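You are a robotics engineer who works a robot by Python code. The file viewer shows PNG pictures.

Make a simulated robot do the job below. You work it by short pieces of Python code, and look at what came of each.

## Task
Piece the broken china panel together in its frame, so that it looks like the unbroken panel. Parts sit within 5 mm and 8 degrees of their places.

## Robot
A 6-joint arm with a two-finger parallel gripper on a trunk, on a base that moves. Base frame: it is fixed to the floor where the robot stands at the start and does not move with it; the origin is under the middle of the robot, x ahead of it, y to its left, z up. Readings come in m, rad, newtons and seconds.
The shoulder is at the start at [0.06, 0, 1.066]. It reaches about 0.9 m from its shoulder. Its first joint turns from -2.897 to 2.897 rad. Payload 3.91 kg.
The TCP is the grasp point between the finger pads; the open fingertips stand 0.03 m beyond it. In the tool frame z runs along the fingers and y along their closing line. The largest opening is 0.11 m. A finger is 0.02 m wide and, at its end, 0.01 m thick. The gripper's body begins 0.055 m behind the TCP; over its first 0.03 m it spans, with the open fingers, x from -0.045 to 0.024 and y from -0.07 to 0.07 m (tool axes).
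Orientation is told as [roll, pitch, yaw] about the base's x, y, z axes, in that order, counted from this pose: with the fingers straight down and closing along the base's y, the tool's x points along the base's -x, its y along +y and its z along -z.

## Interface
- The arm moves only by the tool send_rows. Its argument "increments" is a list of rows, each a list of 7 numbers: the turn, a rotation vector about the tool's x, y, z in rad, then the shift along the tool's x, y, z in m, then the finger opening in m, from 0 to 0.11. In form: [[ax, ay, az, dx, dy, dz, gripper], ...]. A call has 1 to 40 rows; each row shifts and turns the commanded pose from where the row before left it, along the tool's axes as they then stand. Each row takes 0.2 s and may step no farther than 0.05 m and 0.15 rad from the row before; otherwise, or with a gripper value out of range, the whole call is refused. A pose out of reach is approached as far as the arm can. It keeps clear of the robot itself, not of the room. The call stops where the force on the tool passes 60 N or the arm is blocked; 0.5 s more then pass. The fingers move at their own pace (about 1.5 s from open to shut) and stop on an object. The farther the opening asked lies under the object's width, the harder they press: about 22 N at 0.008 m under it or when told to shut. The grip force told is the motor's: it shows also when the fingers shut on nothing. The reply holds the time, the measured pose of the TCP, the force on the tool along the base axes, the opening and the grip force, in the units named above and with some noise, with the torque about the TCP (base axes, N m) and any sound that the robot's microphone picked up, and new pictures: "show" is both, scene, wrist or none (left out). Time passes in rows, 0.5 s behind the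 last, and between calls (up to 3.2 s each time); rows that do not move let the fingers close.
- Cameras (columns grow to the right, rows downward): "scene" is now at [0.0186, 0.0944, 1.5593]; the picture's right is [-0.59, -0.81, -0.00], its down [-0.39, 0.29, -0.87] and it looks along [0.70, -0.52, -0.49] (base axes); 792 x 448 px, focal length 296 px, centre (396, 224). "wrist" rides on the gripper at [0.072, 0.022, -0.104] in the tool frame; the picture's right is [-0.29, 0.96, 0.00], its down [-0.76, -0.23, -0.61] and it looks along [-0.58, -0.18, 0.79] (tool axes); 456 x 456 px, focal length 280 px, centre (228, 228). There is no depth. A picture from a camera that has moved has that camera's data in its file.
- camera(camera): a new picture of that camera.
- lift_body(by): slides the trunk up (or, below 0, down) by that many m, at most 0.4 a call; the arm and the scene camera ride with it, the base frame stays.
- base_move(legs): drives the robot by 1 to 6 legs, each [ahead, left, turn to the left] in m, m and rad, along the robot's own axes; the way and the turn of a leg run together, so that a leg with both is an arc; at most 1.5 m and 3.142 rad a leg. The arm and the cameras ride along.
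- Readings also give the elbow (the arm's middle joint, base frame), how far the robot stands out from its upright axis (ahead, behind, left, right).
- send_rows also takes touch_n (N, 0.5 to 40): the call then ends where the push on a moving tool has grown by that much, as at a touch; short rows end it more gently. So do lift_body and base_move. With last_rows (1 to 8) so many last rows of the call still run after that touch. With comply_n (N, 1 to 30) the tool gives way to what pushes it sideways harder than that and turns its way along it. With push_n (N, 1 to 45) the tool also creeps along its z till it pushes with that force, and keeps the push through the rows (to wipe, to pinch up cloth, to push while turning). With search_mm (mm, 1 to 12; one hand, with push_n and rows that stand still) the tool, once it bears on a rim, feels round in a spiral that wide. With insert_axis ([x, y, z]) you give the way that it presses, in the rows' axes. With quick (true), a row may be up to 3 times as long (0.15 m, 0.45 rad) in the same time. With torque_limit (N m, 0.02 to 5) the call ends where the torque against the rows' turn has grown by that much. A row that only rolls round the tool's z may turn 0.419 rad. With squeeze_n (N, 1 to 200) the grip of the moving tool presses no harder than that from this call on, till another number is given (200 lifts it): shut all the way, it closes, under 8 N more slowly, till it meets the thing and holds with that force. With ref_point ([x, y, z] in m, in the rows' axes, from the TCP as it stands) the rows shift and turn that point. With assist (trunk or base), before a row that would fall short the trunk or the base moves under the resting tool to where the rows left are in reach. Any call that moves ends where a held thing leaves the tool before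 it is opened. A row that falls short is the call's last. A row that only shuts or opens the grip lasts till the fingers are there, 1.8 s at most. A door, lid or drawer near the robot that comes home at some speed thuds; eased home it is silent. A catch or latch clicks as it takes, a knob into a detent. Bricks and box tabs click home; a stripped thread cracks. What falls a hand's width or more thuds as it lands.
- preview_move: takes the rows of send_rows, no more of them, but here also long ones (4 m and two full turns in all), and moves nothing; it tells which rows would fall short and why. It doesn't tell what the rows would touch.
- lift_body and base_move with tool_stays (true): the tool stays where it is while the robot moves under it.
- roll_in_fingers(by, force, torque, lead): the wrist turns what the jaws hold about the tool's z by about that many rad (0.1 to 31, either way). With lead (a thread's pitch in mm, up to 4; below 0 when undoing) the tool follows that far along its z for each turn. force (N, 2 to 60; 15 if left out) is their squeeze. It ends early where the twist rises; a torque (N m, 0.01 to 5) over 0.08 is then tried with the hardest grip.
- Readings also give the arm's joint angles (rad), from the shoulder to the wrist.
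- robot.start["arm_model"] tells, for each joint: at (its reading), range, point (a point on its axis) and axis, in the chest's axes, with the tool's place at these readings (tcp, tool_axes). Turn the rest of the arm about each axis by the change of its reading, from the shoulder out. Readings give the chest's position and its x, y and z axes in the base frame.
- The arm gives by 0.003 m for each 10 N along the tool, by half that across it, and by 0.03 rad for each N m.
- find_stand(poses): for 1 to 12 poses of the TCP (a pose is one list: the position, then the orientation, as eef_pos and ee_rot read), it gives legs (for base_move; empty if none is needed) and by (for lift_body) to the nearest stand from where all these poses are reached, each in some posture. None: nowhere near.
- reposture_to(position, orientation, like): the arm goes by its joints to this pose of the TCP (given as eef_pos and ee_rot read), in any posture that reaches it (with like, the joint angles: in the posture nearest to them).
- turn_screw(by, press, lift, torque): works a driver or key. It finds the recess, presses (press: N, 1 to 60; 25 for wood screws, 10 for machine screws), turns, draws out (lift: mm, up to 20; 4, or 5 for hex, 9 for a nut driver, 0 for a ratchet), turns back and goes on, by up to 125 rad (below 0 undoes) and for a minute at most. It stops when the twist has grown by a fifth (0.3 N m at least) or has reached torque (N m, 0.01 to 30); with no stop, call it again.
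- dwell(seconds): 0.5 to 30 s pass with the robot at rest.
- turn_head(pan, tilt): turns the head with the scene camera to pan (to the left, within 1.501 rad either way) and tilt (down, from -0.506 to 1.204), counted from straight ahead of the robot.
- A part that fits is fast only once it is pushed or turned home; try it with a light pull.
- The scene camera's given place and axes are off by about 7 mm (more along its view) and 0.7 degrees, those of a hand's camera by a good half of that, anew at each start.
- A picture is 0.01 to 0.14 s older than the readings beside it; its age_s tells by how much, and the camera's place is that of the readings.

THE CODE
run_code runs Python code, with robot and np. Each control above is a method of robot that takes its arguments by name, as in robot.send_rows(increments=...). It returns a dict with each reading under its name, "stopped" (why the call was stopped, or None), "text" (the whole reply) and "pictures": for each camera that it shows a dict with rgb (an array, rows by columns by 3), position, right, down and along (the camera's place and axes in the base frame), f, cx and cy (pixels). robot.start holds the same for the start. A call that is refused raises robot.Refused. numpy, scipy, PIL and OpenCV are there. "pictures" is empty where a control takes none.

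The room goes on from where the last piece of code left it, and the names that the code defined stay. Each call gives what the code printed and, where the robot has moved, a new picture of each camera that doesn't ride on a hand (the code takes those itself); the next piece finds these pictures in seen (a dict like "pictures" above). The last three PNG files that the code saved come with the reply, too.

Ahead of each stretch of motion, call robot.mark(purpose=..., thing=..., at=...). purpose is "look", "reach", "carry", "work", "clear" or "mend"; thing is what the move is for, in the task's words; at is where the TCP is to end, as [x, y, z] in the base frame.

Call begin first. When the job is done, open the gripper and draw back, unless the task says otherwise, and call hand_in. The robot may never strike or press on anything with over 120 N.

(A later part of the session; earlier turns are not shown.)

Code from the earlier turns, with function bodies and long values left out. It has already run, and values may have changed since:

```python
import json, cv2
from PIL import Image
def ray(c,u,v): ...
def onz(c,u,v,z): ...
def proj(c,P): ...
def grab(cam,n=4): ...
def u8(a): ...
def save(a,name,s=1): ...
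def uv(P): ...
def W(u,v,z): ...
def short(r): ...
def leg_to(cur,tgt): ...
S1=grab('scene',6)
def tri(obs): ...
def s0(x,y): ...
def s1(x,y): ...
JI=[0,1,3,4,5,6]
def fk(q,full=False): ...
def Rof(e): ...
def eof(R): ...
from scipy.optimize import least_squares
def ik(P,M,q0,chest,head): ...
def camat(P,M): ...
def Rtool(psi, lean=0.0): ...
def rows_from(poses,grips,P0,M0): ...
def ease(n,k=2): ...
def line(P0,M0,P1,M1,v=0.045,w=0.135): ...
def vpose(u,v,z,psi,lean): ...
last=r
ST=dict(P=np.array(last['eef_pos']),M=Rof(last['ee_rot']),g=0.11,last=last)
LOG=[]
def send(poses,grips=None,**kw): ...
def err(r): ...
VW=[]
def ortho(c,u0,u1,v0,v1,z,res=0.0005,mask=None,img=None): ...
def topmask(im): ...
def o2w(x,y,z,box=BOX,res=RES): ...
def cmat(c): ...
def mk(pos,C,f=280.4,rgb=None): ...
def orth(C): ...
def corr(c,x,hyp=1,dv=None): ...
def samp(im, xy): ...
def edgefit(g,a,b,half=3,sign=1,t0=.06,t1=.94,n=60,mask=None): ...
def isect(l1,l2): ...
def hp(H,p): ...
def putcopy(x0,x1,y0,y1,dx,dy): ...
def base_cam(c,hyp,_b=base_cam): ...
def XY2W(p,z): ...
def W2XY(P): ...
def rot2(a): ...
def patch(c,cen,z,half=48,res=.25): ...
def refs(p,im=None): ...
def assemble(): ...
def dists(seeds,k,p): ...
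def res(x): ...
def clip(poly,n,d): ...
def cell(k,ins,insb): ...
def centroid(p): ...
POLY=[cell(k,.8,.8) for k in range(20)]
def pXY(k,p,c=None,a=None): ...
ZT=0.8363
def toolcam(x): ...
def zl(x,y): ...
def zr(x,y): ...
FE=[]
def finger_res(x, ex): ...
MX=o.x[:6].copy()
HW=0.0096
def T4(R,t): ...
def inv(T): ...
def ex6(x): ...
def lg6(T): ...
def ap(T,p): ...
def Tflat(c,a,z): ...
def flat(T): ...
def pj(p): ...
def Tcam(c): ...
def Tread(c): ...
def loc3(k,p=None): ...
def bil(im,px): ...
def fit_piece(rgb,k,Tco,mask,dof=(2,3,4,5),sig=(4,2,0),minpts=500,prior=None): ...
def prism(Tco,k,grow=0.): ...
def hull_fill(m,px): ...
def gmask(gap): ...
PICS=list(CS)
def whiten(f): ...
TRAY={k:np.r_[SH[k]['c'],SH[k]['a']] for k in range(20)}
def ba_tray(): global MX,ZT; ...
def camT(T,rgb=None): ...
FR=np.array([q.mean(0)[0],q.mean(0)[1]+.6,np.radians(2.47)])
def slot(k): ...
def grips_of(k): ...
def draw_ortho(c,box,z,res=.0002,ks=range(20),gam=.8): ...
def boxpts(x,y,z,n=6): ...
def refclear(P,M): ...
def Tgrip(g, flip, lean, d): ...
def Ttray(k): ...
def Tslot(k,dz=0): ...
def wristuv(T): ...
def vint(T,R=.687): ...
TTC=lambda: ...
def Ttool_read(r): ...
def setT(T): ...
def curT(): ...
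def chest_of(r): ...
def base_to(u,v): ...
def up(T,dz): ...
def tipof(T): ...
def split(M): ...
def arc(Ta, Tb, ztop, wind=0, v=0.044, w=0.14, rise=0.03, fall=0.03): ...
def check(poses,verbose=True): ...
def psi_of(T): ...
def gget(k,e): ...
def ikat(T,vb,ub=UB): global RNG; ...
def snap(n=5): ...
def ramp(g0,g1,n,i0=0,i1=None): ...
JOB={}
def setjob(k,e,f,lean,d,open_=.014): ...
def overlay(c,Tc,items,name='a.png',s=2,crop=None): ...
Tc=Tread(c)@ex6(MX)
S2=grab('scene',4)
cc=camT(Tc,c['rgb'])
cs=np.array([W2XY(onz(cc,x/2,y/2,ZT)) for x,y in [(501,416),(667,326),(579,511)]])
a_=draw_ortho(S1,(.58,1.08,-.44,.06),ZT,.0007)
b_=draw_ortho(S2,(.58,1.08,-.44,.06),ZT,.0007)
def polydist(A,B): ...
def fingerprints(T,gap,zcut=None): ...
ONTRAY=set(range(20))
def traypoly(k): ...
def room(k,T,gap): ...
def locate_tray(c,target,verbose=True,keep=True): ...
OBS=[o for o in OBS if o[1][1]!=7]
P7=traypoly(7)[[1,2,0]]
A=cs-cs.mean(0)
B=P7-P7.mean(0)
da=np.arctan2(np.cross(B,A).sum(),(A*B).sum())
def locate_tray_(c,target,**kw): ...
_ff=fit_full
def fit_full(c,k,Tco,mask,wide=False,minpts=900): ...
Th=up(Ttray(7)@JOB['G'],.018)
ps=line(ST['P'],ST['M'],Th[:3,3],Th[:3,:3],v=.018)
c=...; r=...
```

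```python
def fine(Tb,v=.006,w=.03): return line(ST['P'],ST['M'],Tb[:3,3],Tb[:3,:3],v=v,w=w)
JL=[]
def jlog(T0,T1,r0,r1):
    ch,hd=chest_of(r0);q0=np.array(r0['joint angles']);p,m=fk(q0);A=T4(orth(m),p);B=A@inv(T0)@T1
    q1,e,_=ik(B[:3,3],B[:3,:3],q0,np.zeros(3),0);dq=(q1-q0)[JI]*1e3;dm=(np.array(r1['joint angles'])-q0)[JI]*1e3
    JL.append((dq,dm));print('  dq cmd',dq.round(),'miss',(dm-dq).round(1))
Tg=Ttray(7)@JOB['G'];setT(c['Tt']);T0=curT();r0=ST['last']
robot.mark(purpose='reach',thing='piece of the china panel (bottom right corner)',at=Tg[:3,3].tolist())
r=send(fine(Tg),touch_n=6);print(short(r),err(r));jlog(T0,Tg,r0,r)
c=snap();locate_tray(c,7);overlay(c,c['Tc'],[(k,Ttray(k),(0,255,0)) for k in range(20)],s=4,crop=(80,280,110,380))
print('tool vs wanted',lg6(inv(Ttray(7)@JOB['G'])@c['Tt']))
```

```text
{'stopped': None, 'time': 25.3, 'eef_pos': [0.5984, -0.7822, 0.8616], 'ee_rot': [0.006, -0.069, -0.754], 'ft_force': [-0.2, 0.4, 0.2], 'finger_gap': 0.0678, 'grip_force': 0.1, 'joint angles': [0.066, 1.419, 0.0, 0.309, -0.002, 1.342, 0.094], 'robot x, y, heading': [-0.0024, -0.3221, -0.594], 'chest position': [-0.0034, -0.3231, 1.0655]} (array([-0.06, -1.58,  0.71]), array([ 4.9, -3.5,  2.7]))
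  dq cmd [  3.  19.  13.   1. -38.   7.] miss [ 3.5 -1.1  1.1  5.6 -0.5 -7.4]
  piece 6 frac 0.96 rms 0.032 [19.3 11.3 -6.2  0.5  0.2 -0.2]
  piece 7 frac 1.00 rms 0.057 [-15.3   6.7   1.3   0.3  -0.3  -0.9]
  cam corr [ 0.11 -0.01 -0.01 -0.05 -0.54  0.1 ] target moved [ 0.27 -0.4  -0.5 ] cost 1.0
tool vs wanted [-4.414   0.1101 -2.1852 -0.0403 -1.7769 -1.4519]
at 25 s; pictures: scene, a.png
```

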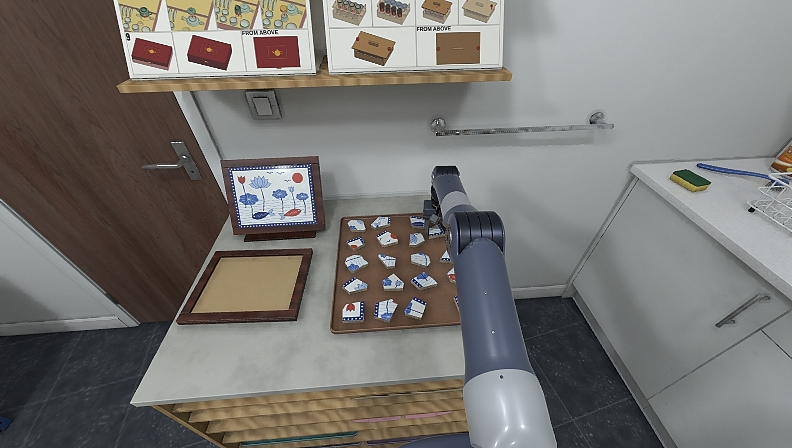

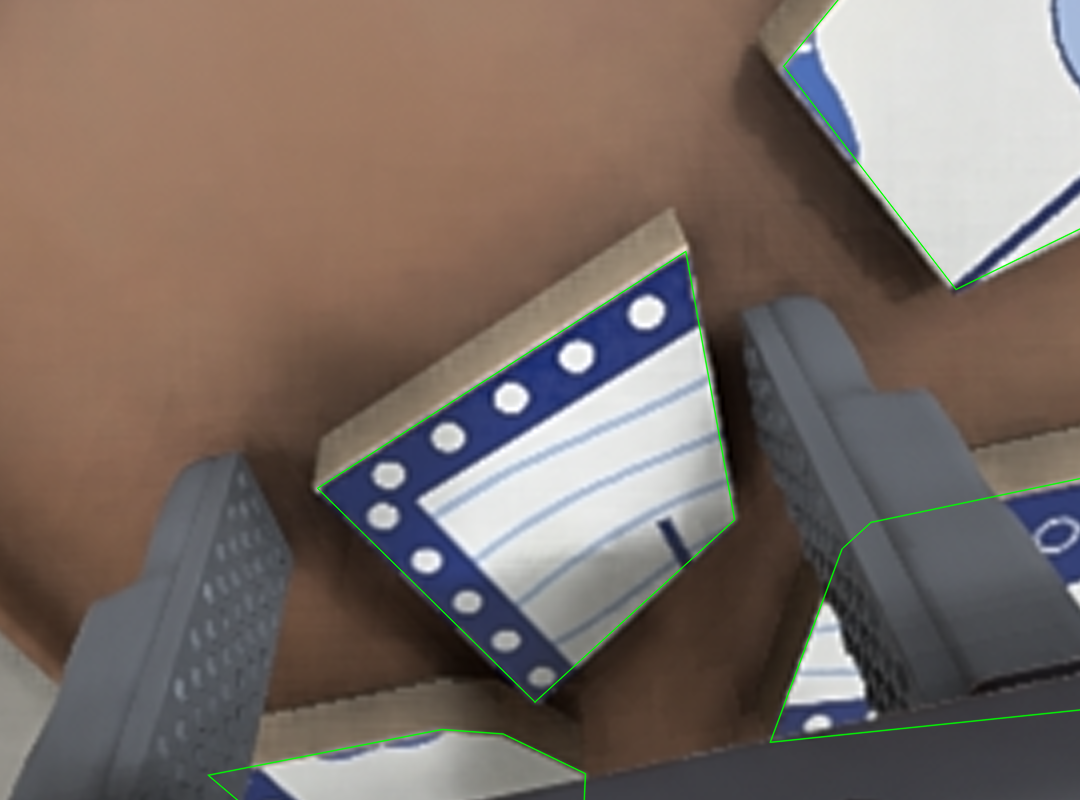

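```python
FE2=[(sy,kind,a,b,.1099) for sy,kind,a,b in FE]
def fline(x,ex,sy,kind,gap):
    hw=.01+ex[0]*1e-3;hg=gap/2+ex[1]*1e-3;zt=.03+ex[2]*1e-3
    A,B={'tip':((hw,sy*hg,zt),(-hw,sy*hg,zt)),'far':((-hw,sy*hg,zt),(-hw,sy*hg,0)),'near':((hw,sy*hg,zt),(hw,sy*hg,0))}[kind]
    return proj(toolcam(x),np.array([A,B]))
def finger_res(x,ex):
    e=[]
    for sy,kind,a,b,gap in FE2:
        p_=fline(x,ex,sy,kind,gap);d=p_[1]-p_[0];n=np.array([-d[1],d[0]])/np.linalg.norm(d);e+=[(a-p_[0])@n,(b-p_[0])@n]
    return np.array(e)
for cc_ in PICS[-3:]:
    gg=cc_['rgb'][...,0]
    for sy,kind,sg in [(-1,'tip',-1),(-1,'far',-1),(1,'tip',1),(-1,'near',1),(1,'near',-1)]:
        a,b=fline(MX,[-.45,0,0],sy,kind,cc_['r']['finger_gap']);l=edgefit(gg,a,b,2,sg,.15,.85 if kind=='tip' else .6)
        dd=(b-a)/np.linalg.norm(b-a);n=np.array([-dd[1],dd[0]]);print(sy,kind,round((l[0]-a)@n,2),round((l[1]-b)@n,2),round(l[2],2))
        if l[2]<.13 and max(abs((l[0]-a)@n),abs((l[1]-b)@n))<1.5: FE2.append((sy,kind,l[0],l[1],cc_['r']['finger_gap']))
TC=ba_tray();print(finger_res(MX,[-.45,0,0]).round(2))
locate_tray(c,7,keep=False);print('tool vs wanted',lg6(inv(Ttray(7)@JOB['G'])@c['Tt']))
```

```text
-1 tip 0.46 0.52 0.1
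-1 far -2.12 2.75 0.29
1 tip -0.62 0.53 0.11
-1 near 0.54 0.63 0.1
1 near -0.87 -1.09 0.02
-1 tip 0.37 0.48 0.11
-1 far 0.45 -2.69 0.25
1 tip -1.88 0.4 0.65
-1 near 0.52 0.66 0.09
1 near -0.9 -1.02 0.09
-1 tip -1.07 -1.32 0.1
-1 far 1.11 -2.59 0.14
1 tip 1.2 -2.47 0.29
-1 near 0.62 0.39 0.1
1 near -0.93 -0.69 0.1
BA [-4.09  4.02  3.9  -4.89 -1.65 -2.19 -0.3   0.54  0.11  1.2 ] [0.83 0.77 0.73 0.12 0.29 0.52 0.07 0.12 0.39 0.59] cost 62.3 pic sd [0.14 0.2  0.12 0.46 0.35 0.32]
[ 1.21  1.12  0.49  0.91 -1.05 -0.92 -0.79 -0.99  0.54  0.93 -1.14 -1.85  1.26  1.26 -1.19 -0.02  1.08  1.29 -1.4  -1.75  1.17  1.21  1.06  1.31 -1.42 -1.68
 -0.27 -0.59  1.16  1.04 -1.46 -1.35]
  piece 6 frac 0.96 rms 0.032 [18.7 11.9 -4.7  0.4 -0.   0.1]
  piece 7 frac 1.00 rms 0.057 [-14.9   7.1   1.7   0.1  -0.1  -0.6]
  cam corr [ 0.06 -0.01  0.   -0.07 -0.31  0.1 ] target moved [ 0.14 -0.19 -0.33] cost 0.7
tool vs wanted [-4.3478  0.0618 -1.3573 -0.7309 -1.8954  0.1468]
at 25 s; pictures: none, as the robot has not moved
```

```python
FE2=[e for e in FE2 if e[4]>.1 or e[1]=='near']
setT(c['Tt']);T0=curT();r0=ST['last']
Tg=Ttray(7)@JOB['G'];Tg[2,3]=T0[2,3];Tg[:3,3]=(Tg[:3,3]+T0[:3,3])/2
ps=[(up(Tg,-dz)[:3,3],T0[:3,:3]) for dz in (.002,.004,.0052,.006,.0068,.0076,.0084,.0092,.010,.0108)]
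robot.mark(purpose='reach',thing='piece of the china panel (bottom right corner)',at=up(Tg,-.007)[:3,3].tolist())
r=send(ps,touch_n=2.5);print(r['text'])
c=snap();locate_tray(c,7)
Tp=inv(Ttray(7))@c['Tt'];print('tip corners below the top, mm',(ap(Tp,[(sx*HW,sy*.034,.03) for sx in (1,-1) for sy in (1,-1)])[:,2]*1e3).round(2))
Tp=inv(c['ft']['T'])@inv(TTC());print('by the piece alone',(ap(Tp,[(sx*HW,sy*.034,.03) for sx in (1,-1) for sy in (1,-1)])[:,2]*1e3).round(2))
overlay(c,c['Tc'],[(k,Ttray(k),(0,255,0)) for k in range(20)],s=4,crop=(80,280,110,380));
```

```text
time: 27.3
eef_pos: [0.5978, -0.7805, 0.8565]
ee_rot: [0.006, -0.069, -0.754]
ft_force: [-0.6, 0.1, 0.3]
ft_torque: [0.01, 0.01, -0.05]
finger_gap: 0.0678
grip_force: 0.1
joint angles: [0.065, 1.428, 0.0, 0.312, -0.002, 1.332, 0.098]
elbow: [0.327, -0.5727, 1.1486]
joints allow a turn about the tool's z of: [2.793, -2.967]
trunk travel left (down, up): [-0.506, 0.084]
robot x, y, heading: [-0.0024, -0.3221, -0.594]
stands out: [0.799, 0.296, 0.296, 0.296]
chest position: [-0.0035, -0.3231, 1.0655]
chest axes: [[0.8298, -0.5581, -0.0015], [0.5581, 0.8298, -0.0003], [0.0014, -0.0006, 1.0]]
head pan, tilt: [-0.08, 0.719]
stopped in row 7: the force on the tool changed by as much as was asked; the commanded pose now lies on the row's line, as far along as the tool got
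  piece 6 frac 0.97 rms 0.033 [19.8 10.2 -3.3 -0.3  0.4  0.3]
  piece 7 frac 1.00 rms 0.064 [-14.5  11.6   6.9   0.6   0.6   0.1]
  cam corr [-0.    0.08  0.05  0.45  0.04 -0.09] target moved [0.31 0.19 2.5 ] cost 0.8
tip corners below the top, mm [11.71 12.03 10.4  10.72]
by the piece alone [11.46 12.84  9.96 11.34]
at 27 s; pictures: scene, a.png
```

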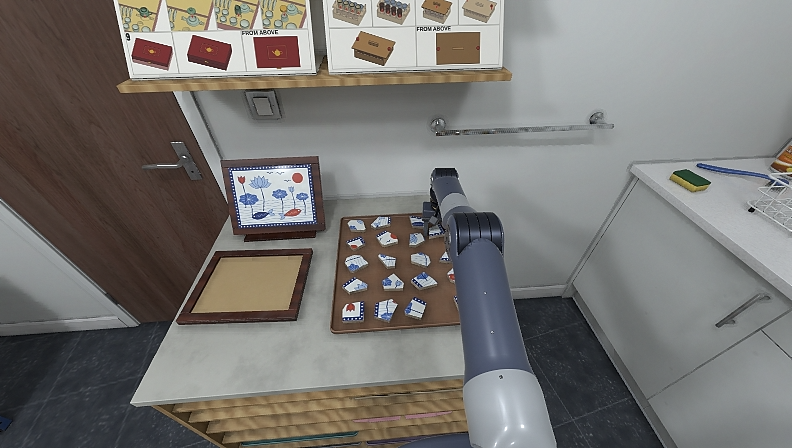

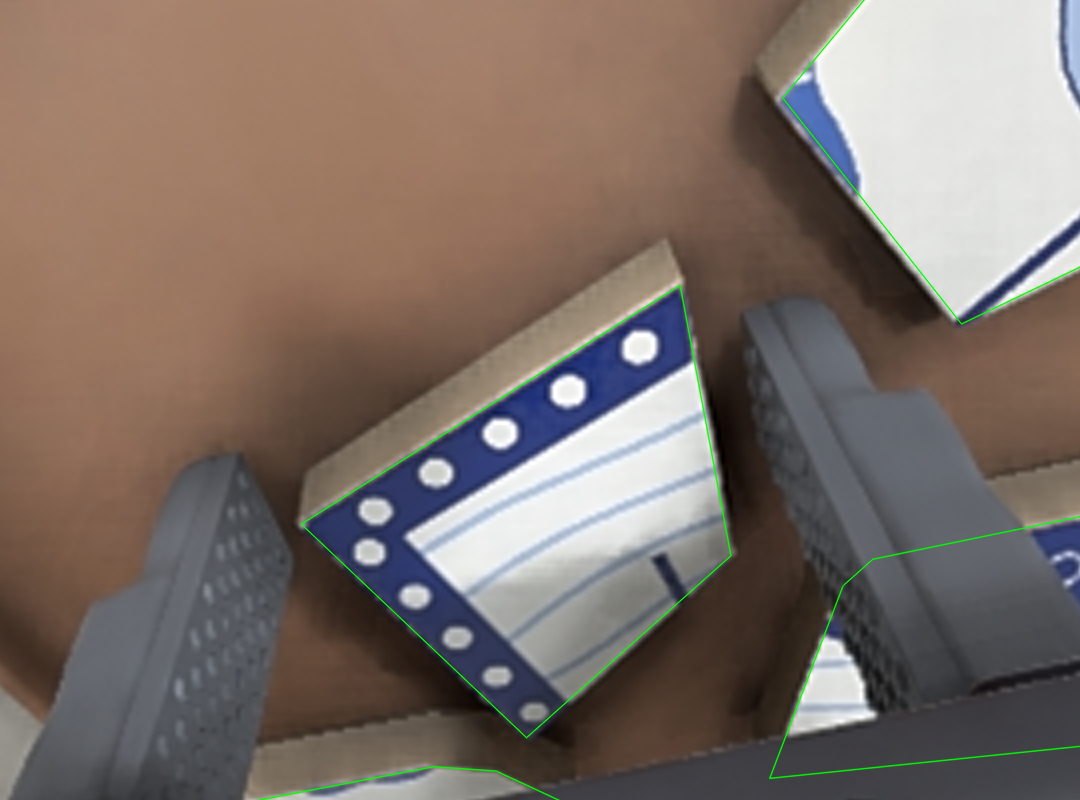

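```python
TOUCH=[(len(PICS)-1,np.array([HW,-.034,.03]))]
setT(c['Tt']);T0=curT();r0=ST['last'];Tg=Ttray(7)@JOB['G'];print(lg6(inv(Tg)@T0))
ps=fine(Tg,v=.004);gs=[ST['g']]*len(ps)
ps+=[ps[-1]];gs+=[.040]
robot.mark(purpose='reach',thing='piece of the china panel (bottom right corner)',at=Tg[:3,3].tolist())
r=send(ps,gs,squeeze_n=12);print(r['text']);jlog(T0,Tg,r0,r)
def inhand(c,guess=None,verbose=True):
    k=JOB['k'];Tct=inv(TTC());G=JOB.get('Gm',JOB['G']) if guess is None else guess
    f=fit_full(c,k,Tct@inv(G),gmask(c['r']['finger_gap']-.002))
    Gm=inv(f['T'])@Tct
    if verbose: print('  in hand: frac %.2f rms %.3f'%(f['frac'],f['rms']),'piece vs plan (tool axes)',lg6(JOB['G']@inv(Gm)@np.eye(4)).round(1) if 0 else lg6(inv(JOB['G']@inv(Gm))).round(1),'sd',np.sqrt(np.diag(f['cov'])).round(1))
    return f,Gm
c=snap();locate_tray(c,7,keep=False);overlay(c,c['Tc'],[(k,Ttray(k),(0,255,0)) for k in range(20)],s=4,crop=(80,280,110,380));
print('tool vs wanted',lg6(inv(Ttray(7)@JOB['G'])@c['Tt']));f,Gm=inhand(c)
```

```text
[-4.9669  1.6428 -2.9883  0.1901  0.0349  6.6871]
time: 29.0
eef_pos: [0.5965, -0.7804, 0.8616]
ee_rot: [-0.006, -0.073, -0.752]
ft_force: [-0.6, -0.9, -0.9]
ft_torque: [0.03, 0.0, -0.02]
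finger_gap: 0.0539
grip_force: 10.5
joint angles: [0.063, 1.412, 0.0, 0.328, -0.012, 1.328, 0.101]
elbow: [0.3222, -0.5699, 1.1556]
joints allow a turn about the tool's z of: [2.793, -2.967]
trunk travel left (down, up): [-0.506, 0.084]
robot x, y, heading: [-0.0024, -0.3221, -0.594]
stands out: [0.798, 0.296, 0.296, 0.296]
chest position: [-0.0034, -0.3231, 1.0655]
chest axes: [[0.8298, -0.5581, -0.0015], [0.5581, 0.8298, -0.0003], [0.0014, -0.0006, 1.0]]
head pan, tilt: [-0.08, 0.719]
  dq cmd [ -2. -13.   6.  -5.   5.   6.] miss [-0.5 -3.2  9.7 -4.6 -9.3 -2.7]
  piece 6 frac 0.97 rms 0.032 [19.4 11.2 -3.3 -0.2  0.6  1. ]
  piece 7 frac 0.99 rms 0.061 [-18.5  16.3   2.7   1.7   0.5   0.7]
  cam corr [ 0.    0.14  0.08  0.67  0.16 -0.39] target moved [ 1.04  0.11 -2.62] cost 1.4
tool vs wanted [ 4.9799 -4.1687 -1.473   0.2746  0.477   0.9489]
  in hand: frac 0.98 rms 0.060 piece vs plan (tool axes) [20.7 -9.8 -6.7 -0.5  0.   0.7] sd [25.6 25.2 11.8  0.6  1.1  1.6]
at 29 s; pictures: scene, a.png
```

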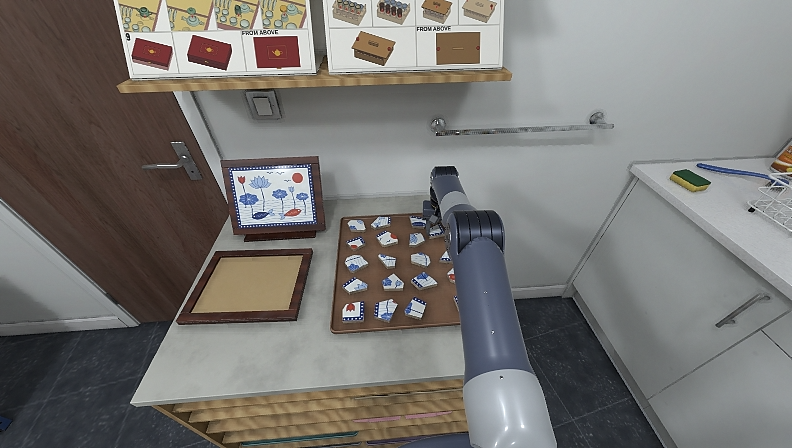

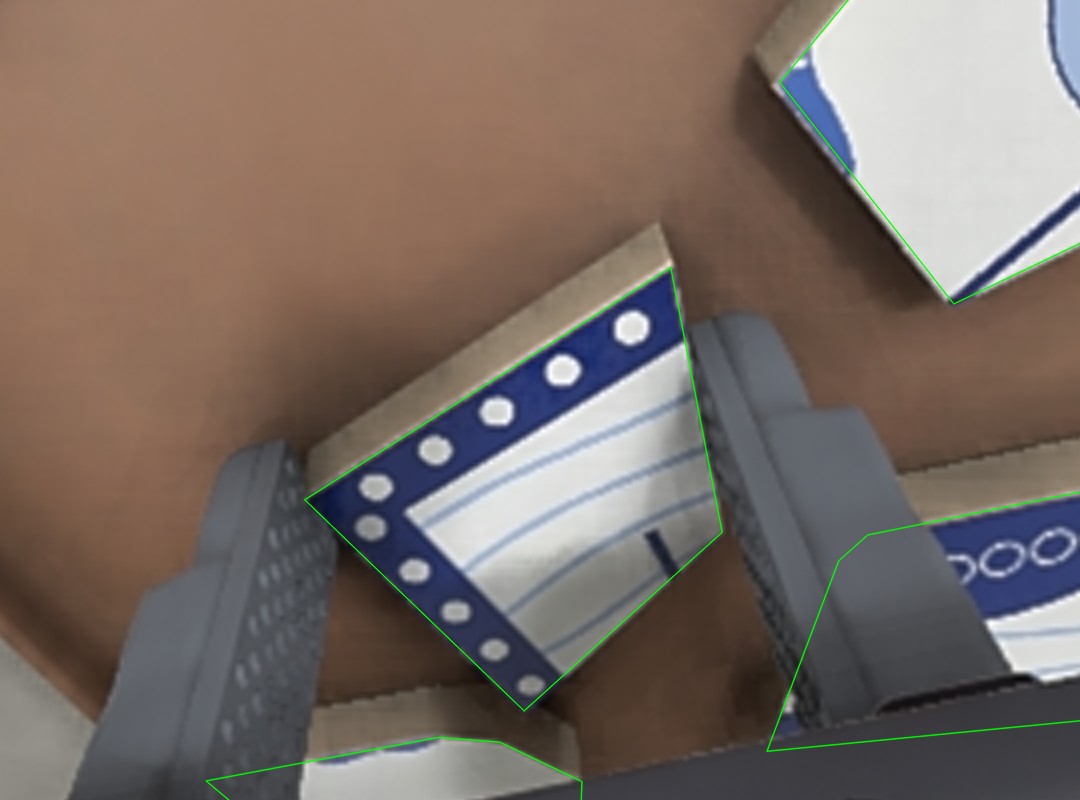

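```python
print(robot.preview_move(increments=[[0,0,0,0,0,0,.04]]))
# chain of the first six calls, in the chest frame
r0=last;q0=np.array(r0['joint angles']);p,m=fk(q0);A=T4(orth(m),p);T00=T4(Rof(r0['ee_rot']),np.array(r0['eef_pos']));qp=q0
for (P,M),r_ in LOG[:6]:
    B=A@inv(T00)@T4(M,P);q1,e,_=ik(B[:3,3],B[:3,:3],r_['joint angles'],np.zeros(3),0);p,m=fk(r_['joint angles'])
    print('dq',((q1-qp)[JI]*1e3).round(),'miss',((np.array(r_['joint angles'])-q1)[JI]*1e3).round(1),lg6(inv(B)@T4(orth(m),p)).round(1));qp=q1
```

```text
{'stopped': None, 'text': 'every row is in reach', 'every row is in reach': '', 'pictures': {}}
dq [-879.  558. -539.   -0.  -18.  797.] miss [ 3.2 -3.2  1.4  2.3  0.9 -1.4] [-1.3 -2.   2.3  1.2 -0.8 -1.4]
dq [-111.  385. -704.  109.  100.  196.] miss [-0.5  4.8 -8.4  2.9  8.5 -0.3] [-4.9  3.1 -0.9 -0.   1.   0.6]
dq [-315. -174.  344.  -42. -169.  165.] miss [ 1.3 -1.3 -3.3 -4.1  8.   3.8] [ 3.   4.4  3.6  0.7 -1.4 -1.9]
dq [  31. -431.  744.  -67.  -95.  -53.] miss [ 3.1 -2.9 -2.  -3.2  5.   1.1] [ 2.7  1.2  3.   0.9 -1.9 -2. ]
dq [-451.  163. -395.  170. -524.  112.] miss [ 0.8 -4.6  2.6 -4.2  4.9  6. ] [ 2.1  3.4  3.   0.3 -0.7 -2.1]
dq [-158.   38. -107. -169.  825.  462.] miss [-0.1 -6.4  6.8 -3.9 -0.9  0.3] [ 3.6 -1.4 -0.2  1.4 -1.  -1.5]
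at 29 s; pictures: scene
```

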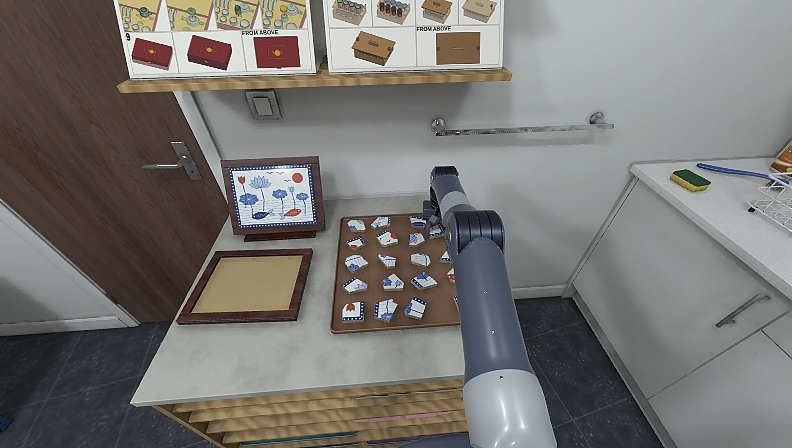

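```python
Gm=inv(Ttray(7))@c['Tt'];JOB['Gm']=Gm;ONTRAY.discard(7);setT(c['Tt'])
Th=Tslot(7,.019)@Gm
robot.mark(purpose='carry',thing='piece of the china panel (bottom right corner)',at=(Tslot(7)@Gm)[:3,3].tolist())
ps=arc(curT(),Th,ZT+.045);print(np.array([uv(p+M@[0,0,.03]) for p,M in ps]))
if check(ps):
    r=send(ps);print(short(r),err(r))
    c=snap();f,Gm2=inhand(c);Tc=Tread(c)@ex6(MX)
    im=overlay(c,Tc,[(7,Tc@f['T'],(0,255,0)),(7,Tslot(7),(255,0,255))],s=3,crop=(0,330,0,456))
```

```text
[[ 0.9341 -0.3139  0.8423]
 [ 0.9334 -0.3126  0.8583]
 [ 0.93   -0.3058  0.8742]
 [ 0.9141 -0.2751  0.8822]
 [ 0.8941 -0.2362  0.8822]
 [ 0.8741 -0.1973  0.8822]
 [ 0.854  -0.1583  0.8822]
 [ 0.834  -0.1194  0.8822]
 [ 0.8139 -0.0805  0.8822]
 [ 0.7939 -0.0415  0.8822]
 [ 0.7738 -0.0026  0.8822]
 [ 0.7538  0.0363  0.8822]
 [ 0.7337  0.0752  0.8822]
 [ 0.7137  0.1142  0.8822]
 [ 0.6938  0.1528  0.8801]
 [ 0.6879  0.1642  0.8641]
 [ 0.6876  0.1648  0.8535]]
rows 17 ikerr 0.0000 j4min 0.33 j6 1.09..1.37 j7 0.10..1.20 refclear 0.175 wristz 1.12
{'stopped': None, 'time': 33.4, 'eef_pos': [0.6639, -0.2487, 0.8835], 'ee_rot': [-0.001, -0.074, -0.97], 'ft_force': [-0.3, -0.1, -0.8], 'finger_gap': 0.0539, 'grip_force': 10.4, 'joint angles': [-0.784, 1.147, 0.0, 0.81, -0.075, 1.157, 1.19], 'robot x, y, heading': [-0.0024, -0.3221, -0.594], 'chest position': [-0.003, -0.3211, 1.0667]} (array([ 2.82, -2.68,  0.07]), array([ 2.3, -3.4, -1.5]))
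  in hand: frac 0.98 rms 0.051 piece vs plan (tool axes) [ 1.8  0.3 -1.3 -0.4 -0.1  0.9] sd [16.  18.4  7.   0.5  0.7  1.2]
at 33 s; pictures: scene, a.png
```

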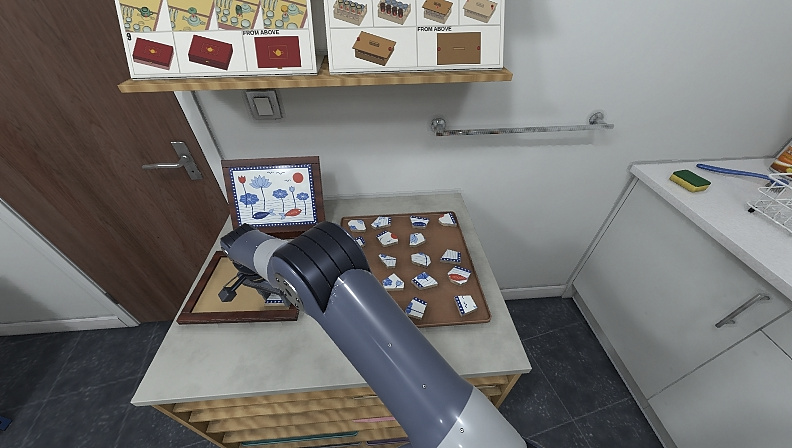

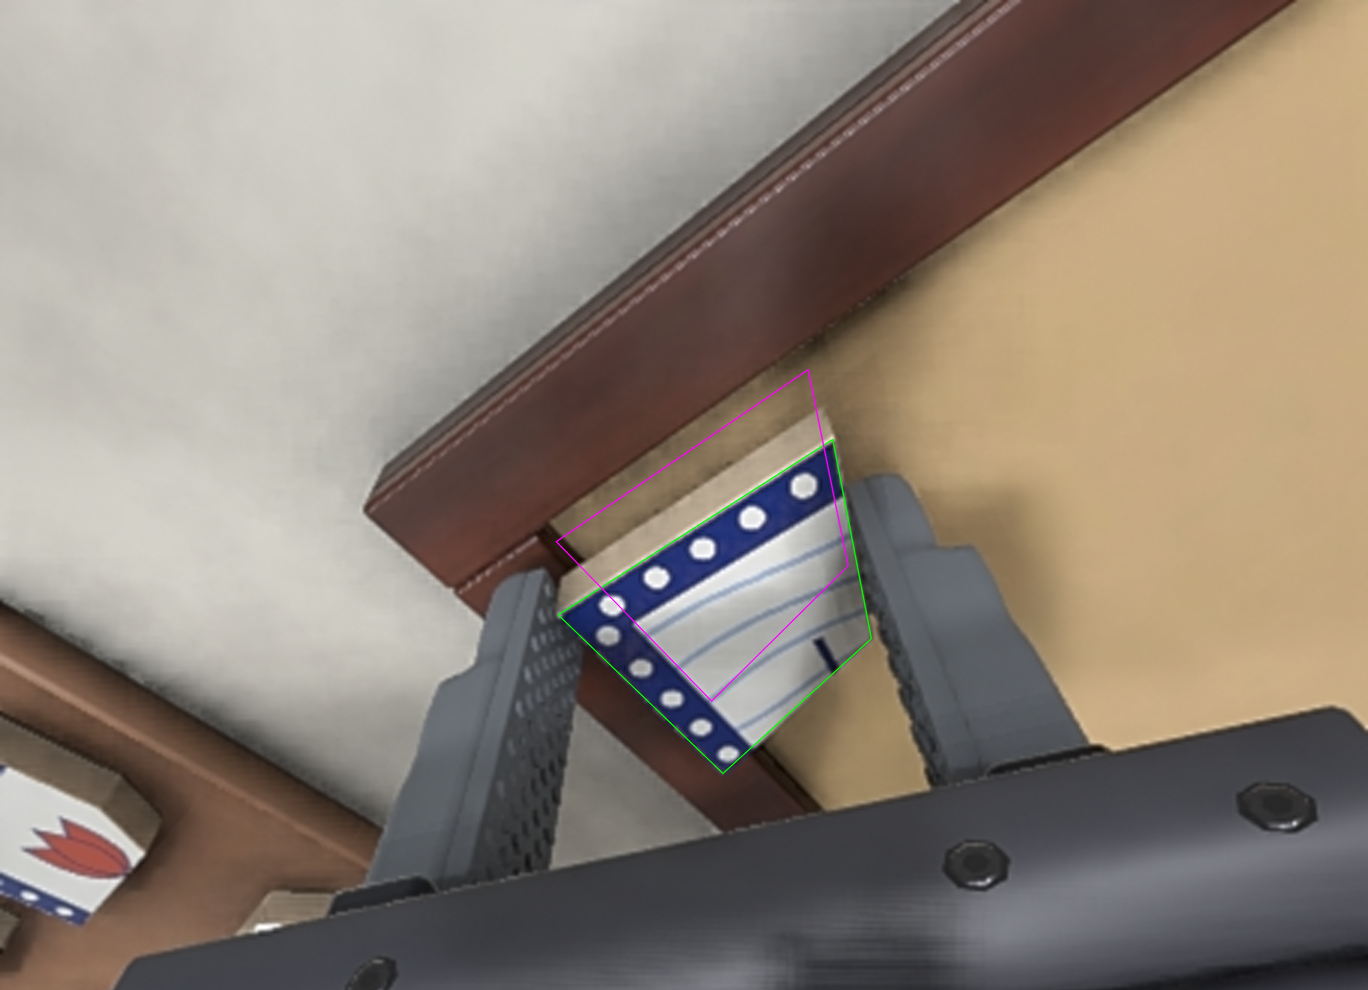

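```python
gm=lambda a:(np.clip(a,0,255)/255)**.6*255
a_=cv2.resize(u8(gm(c['rgb'][130:230,110:230])),None,fx=7,fy=7,interpolation=cv2.INTER_CUBIC);b_=cv2.resize(u8(gm(c['rgb'][190:290,200:300])),None,fx=7,fy=7,interpolation=cv2.INTER_CUBIC)
save(np.hstack([a_,b_]),'a.png')
v=VW[5]['rgb']
save(np.vstack([np.hstack([cv2.resize(u8(gm(v[y:y+70,x:x+100])),None,fx=7,fy=7,interpolation=cv2.INTER_CUBIC) for x,y in row]) for row in (((80,0),(330,0)),((120,165),(290,165)))]),'b.png')
H7=c
```

```text
at 33 s; pictures: a.png, b.png
```

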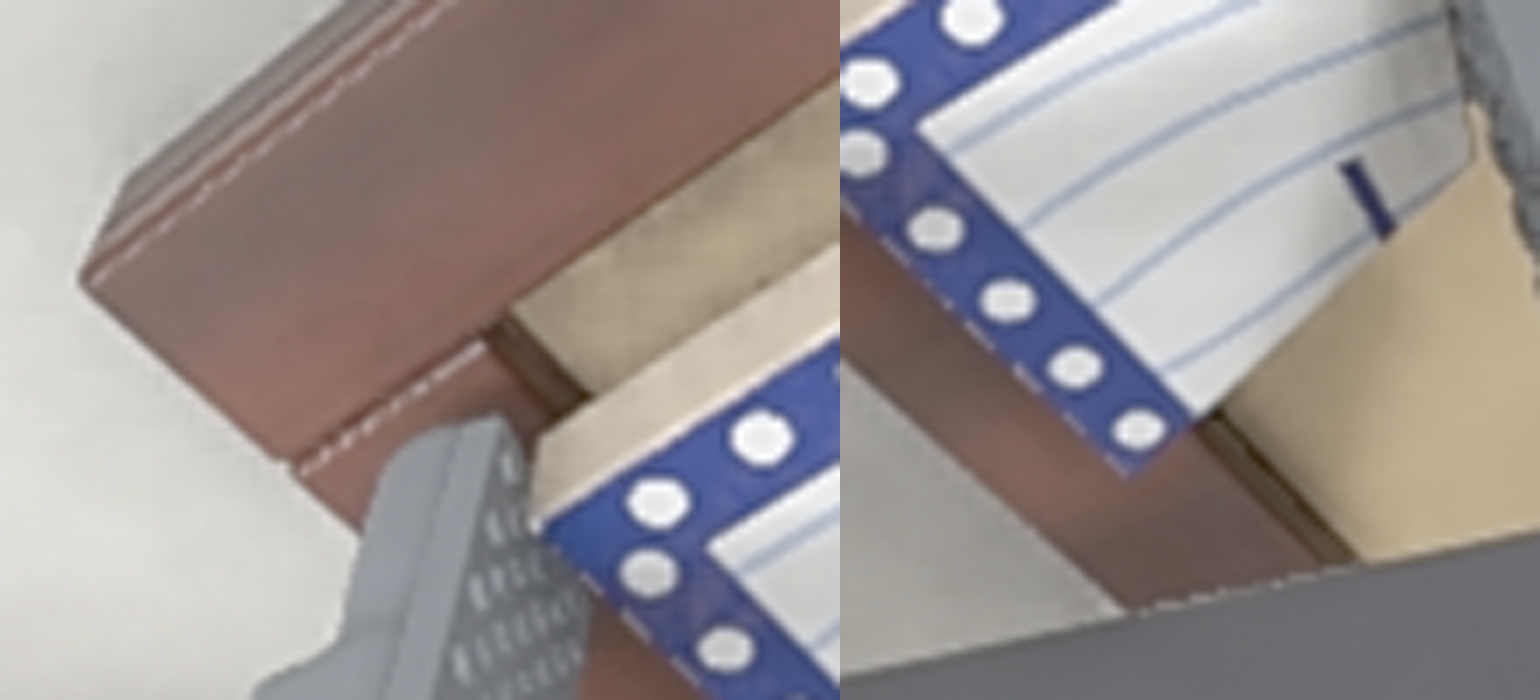

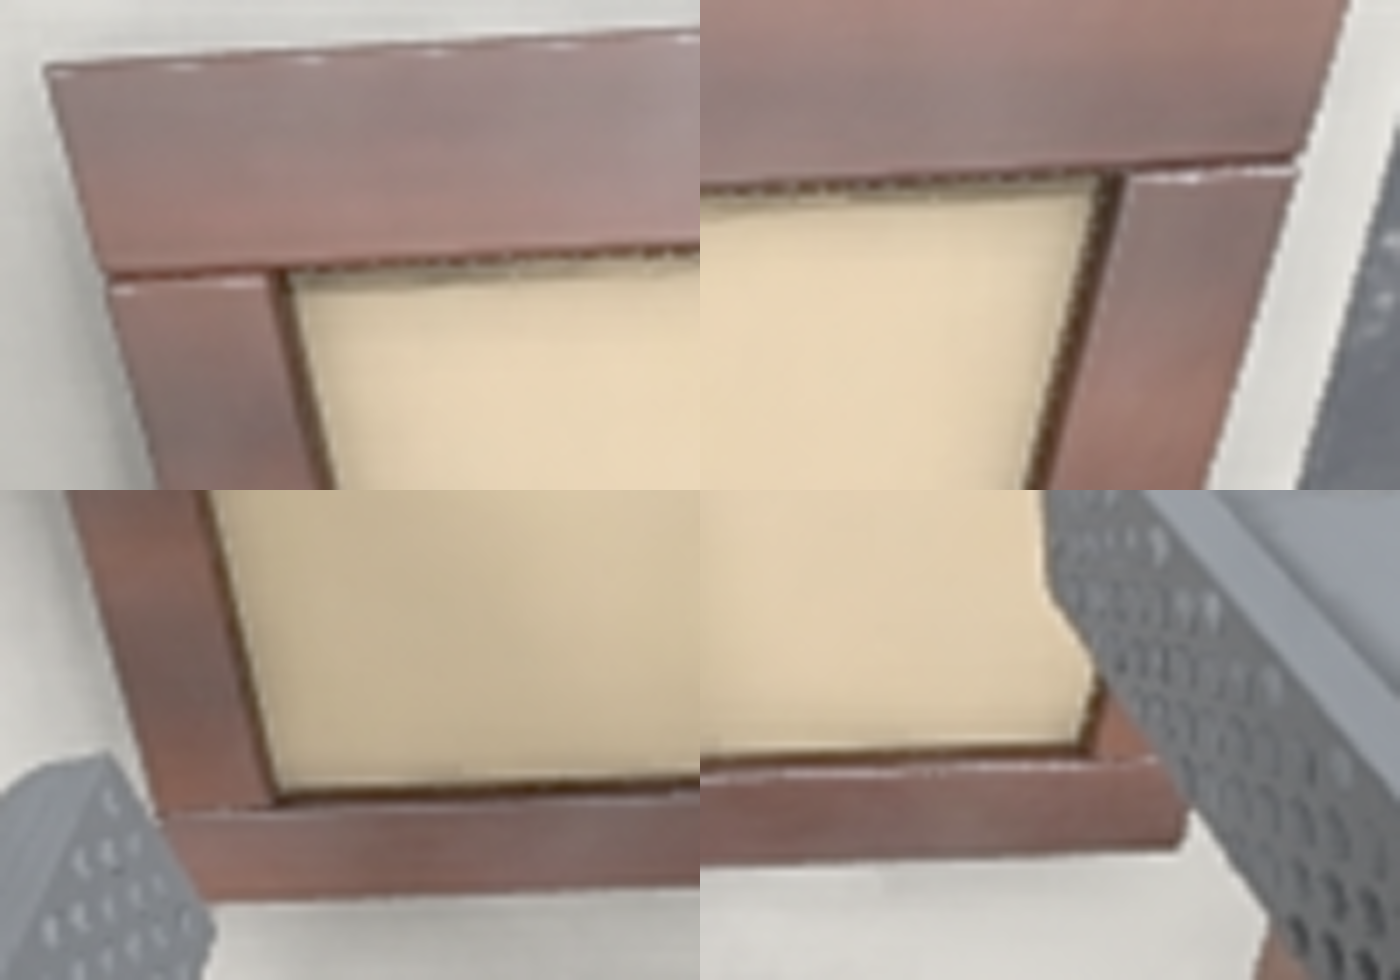

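```python
FD=dict(at=130.,bt=100.,ai=131.5,bi=101.5,w=24.,zf=828.5,zr=835.,zc=821.)
FK=list(FD)
def frame_edges(FD):
    E=[]
    for side,(n,t) in enumerate([((0,-1),(1,0)),((1,0),(0,1)),((0,1),(-1,0)),((-1,0),(0,-1))]):
        n=np.array(n,float);t=np.array(t,float);hx=lambda a,b:(b,a) if side%2==0 else (a,b)
        for kind,(a,b),z in (('liner',(FD['at'],FD['bt']),FD['zf']),('inner',(FD['ai'],FD['bi']),FD['zr']),('otop',(FD['ai']+FD['w'],FD['bi']+FD['w']),FD['zr']),('obot',(FD['ai']+FD['w'],FD['bi']+FD['w']),FD['zc'])):
            d,l=hx(a,b);E.append((side,kind,n,t,d,l,z))
    return E
def F2W(FR,p,z): return XY2W(FR[:2]+np.asarray(p)@rot2(FR[2]).T,z*1e-3)
def measure_frame(c,Tc,mask,half=4.,FR_=None):
    FR_=FR if FR_ is None else FR_;g=cv2.GaussianBlur(c['rgb'][...,1].astype(np.float32),(0,0),.4);Ti=inv(Tc);out=[]
    cp=(W2XY(Tc[:3,3])-FR_[:2])@rot2(FR_[2]);h=Tc[2,3]*1e3
    for ei,(side,kind,n,t,d,l,z) in enumerate(frame_edges(FD)):
        tan=(cp@n-d)/(h-z)   # >0: the camera is outside this edge
        if kind=='liner' and tan>-.02: continue
        if kind=='inner' and tan<.3 and not (tan>.2): continue
        if kind=='otop' and tan>-.03: continue
        if kind=='obot' and tan<.08: continue
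        ss=np.arange(-l+5,l-4.9,2.);P=F2W(FR_,n*d+ss[:,None]*t,z);pc=ap(Ti,P);ok=pc[:,2]>.04;pc[:,2]=np.maximum(pc[:,2],.04);px=pj(pc)
        q=ap(Ti,F2W(FR_,n*(d+1)+ss[:,None]*t,z));q[:,2]=np.maximum(q[:,2],.04);po=pj(q)-px
        q=ap(Ti,F2W(FR_,n*d+(ss[:,None]+1)*t,z));q[:,2]=np.maximum(q[:,2],.04);pt=pj(q)-px;pt/=np.linalg.norm(pt,axis=1)[:,None]
        nn=np.c_[-pt[:,1],pt[:,0]];nn*=np.sign((nn*po).sum(1))[:,None];s=np.arange(-half,half+.01,.1)
        pts=px[:,None]+s[None,:,None]*nn[:,None];ok&=(pts.min((1,2))>1)&(pts.max((1,2))<455)
        pi=np.clip(pts,0,455).astype(int);ok&=mask[pi[...,1],pi[...,0]].max(1)==0
        if ok.sum()<4: continue
        pr=samp(g,pts[ok]).reshape(ok.sum(),-1);gr=np.gradient(pr,axis=1)*10*(-1 if kind in('liner','inner') else 1);kk=gr.argmax(1);gmx=gr.max(1)
        good=(kk>0)&(kk<len(s)-1)&(gmx>14)
        if good.sum()<4: continue
        out.append(dict(ei=ei,side=side,kind=kind,px=(px[ok]+s[kk][:,None]*nn[ok])[good],off=s[kk][good],tan=tan))
    return out
def frame_res(ms,Tc,FR_,FD_):
    E=frame_edges(FD_);e=[];Ti=inv(Tc)
    for m in ms:
        side,kind,n,t,d,l,z=E[m['ei']];A=ap(Ti,F2W(FR_,[n*d-t*50,n*d+t*50],z));N=np.cross(A[0],A[1]);N=N/np.linalg.norm(N[:2])
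        e.append((np.c_[(m['px']-228)/280.4,np.ones(len(m['px']))]@N)*280.4)
    return e
def draw_frame(im,Tc,s,ms=()):
    for m in ms:
        for p in m['px']: cv2.circle(im,tuple(((p*s-.5)*16).astype(int).tolist()),20,dict(liner=(255,0,0),inner=(0,255,255),otop=(0,0,255),obot=(255,255,0))[m['kind']],-1,cv2.LINE_AA,4)
def maskwith(c,items):
    m=gmask(c['r']['finger_gap']).copy()
    for k,Tco in items:
        if ap(Tco,loc3(k))[:,2].min()>.03: hull_fill(m,prism(Tco,k,.0008))
    return m
H7['held']=(7,f['T'])
FP=[]
for c_,items in ((VW[5],[]),(H7,[H7['held']])):
    Tc=Tread(c_)@ex6(MX);ms=measure_frame(c_,Tc,maskwith(c_,items),half=6 if c_ is H7 else 3);FP.append(dict(c=c_,ms=ms,obs=[]))
    for m in ms: print(m['side'],m['kind'],len(m['px']),np.median(m['off']).round(2),m['off'].std().round(2),round(m['tan'],2))
    im=overlay(c_,Tc,[],None,s=3);draw_frame(im,Tc,3,ms);Image.fromarray(im[:900]).save('a.png' if c_ is H7 else 'b.png')
```

```text
0 liner 126 0.0 0.14 -0.65
0 otop 146 -0.8 0.16 -0.74
1 liner 96 1.7 0.17 -0.31
1 otop 97 0.9 0.18 -0.39
3 liner 50 0.2 0.14 -0.46
3 otop 69 -0.9 0.17 -0.55
1 liner 14 3.6 0.46 -0.46
1 otop 31 2.4 0.27 -0.65
2 inner 55 -0.2 0.11 0.39
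2 obot 61 1.1 0.08 0.21
at 33 s; pictures: b.png, a.png
```

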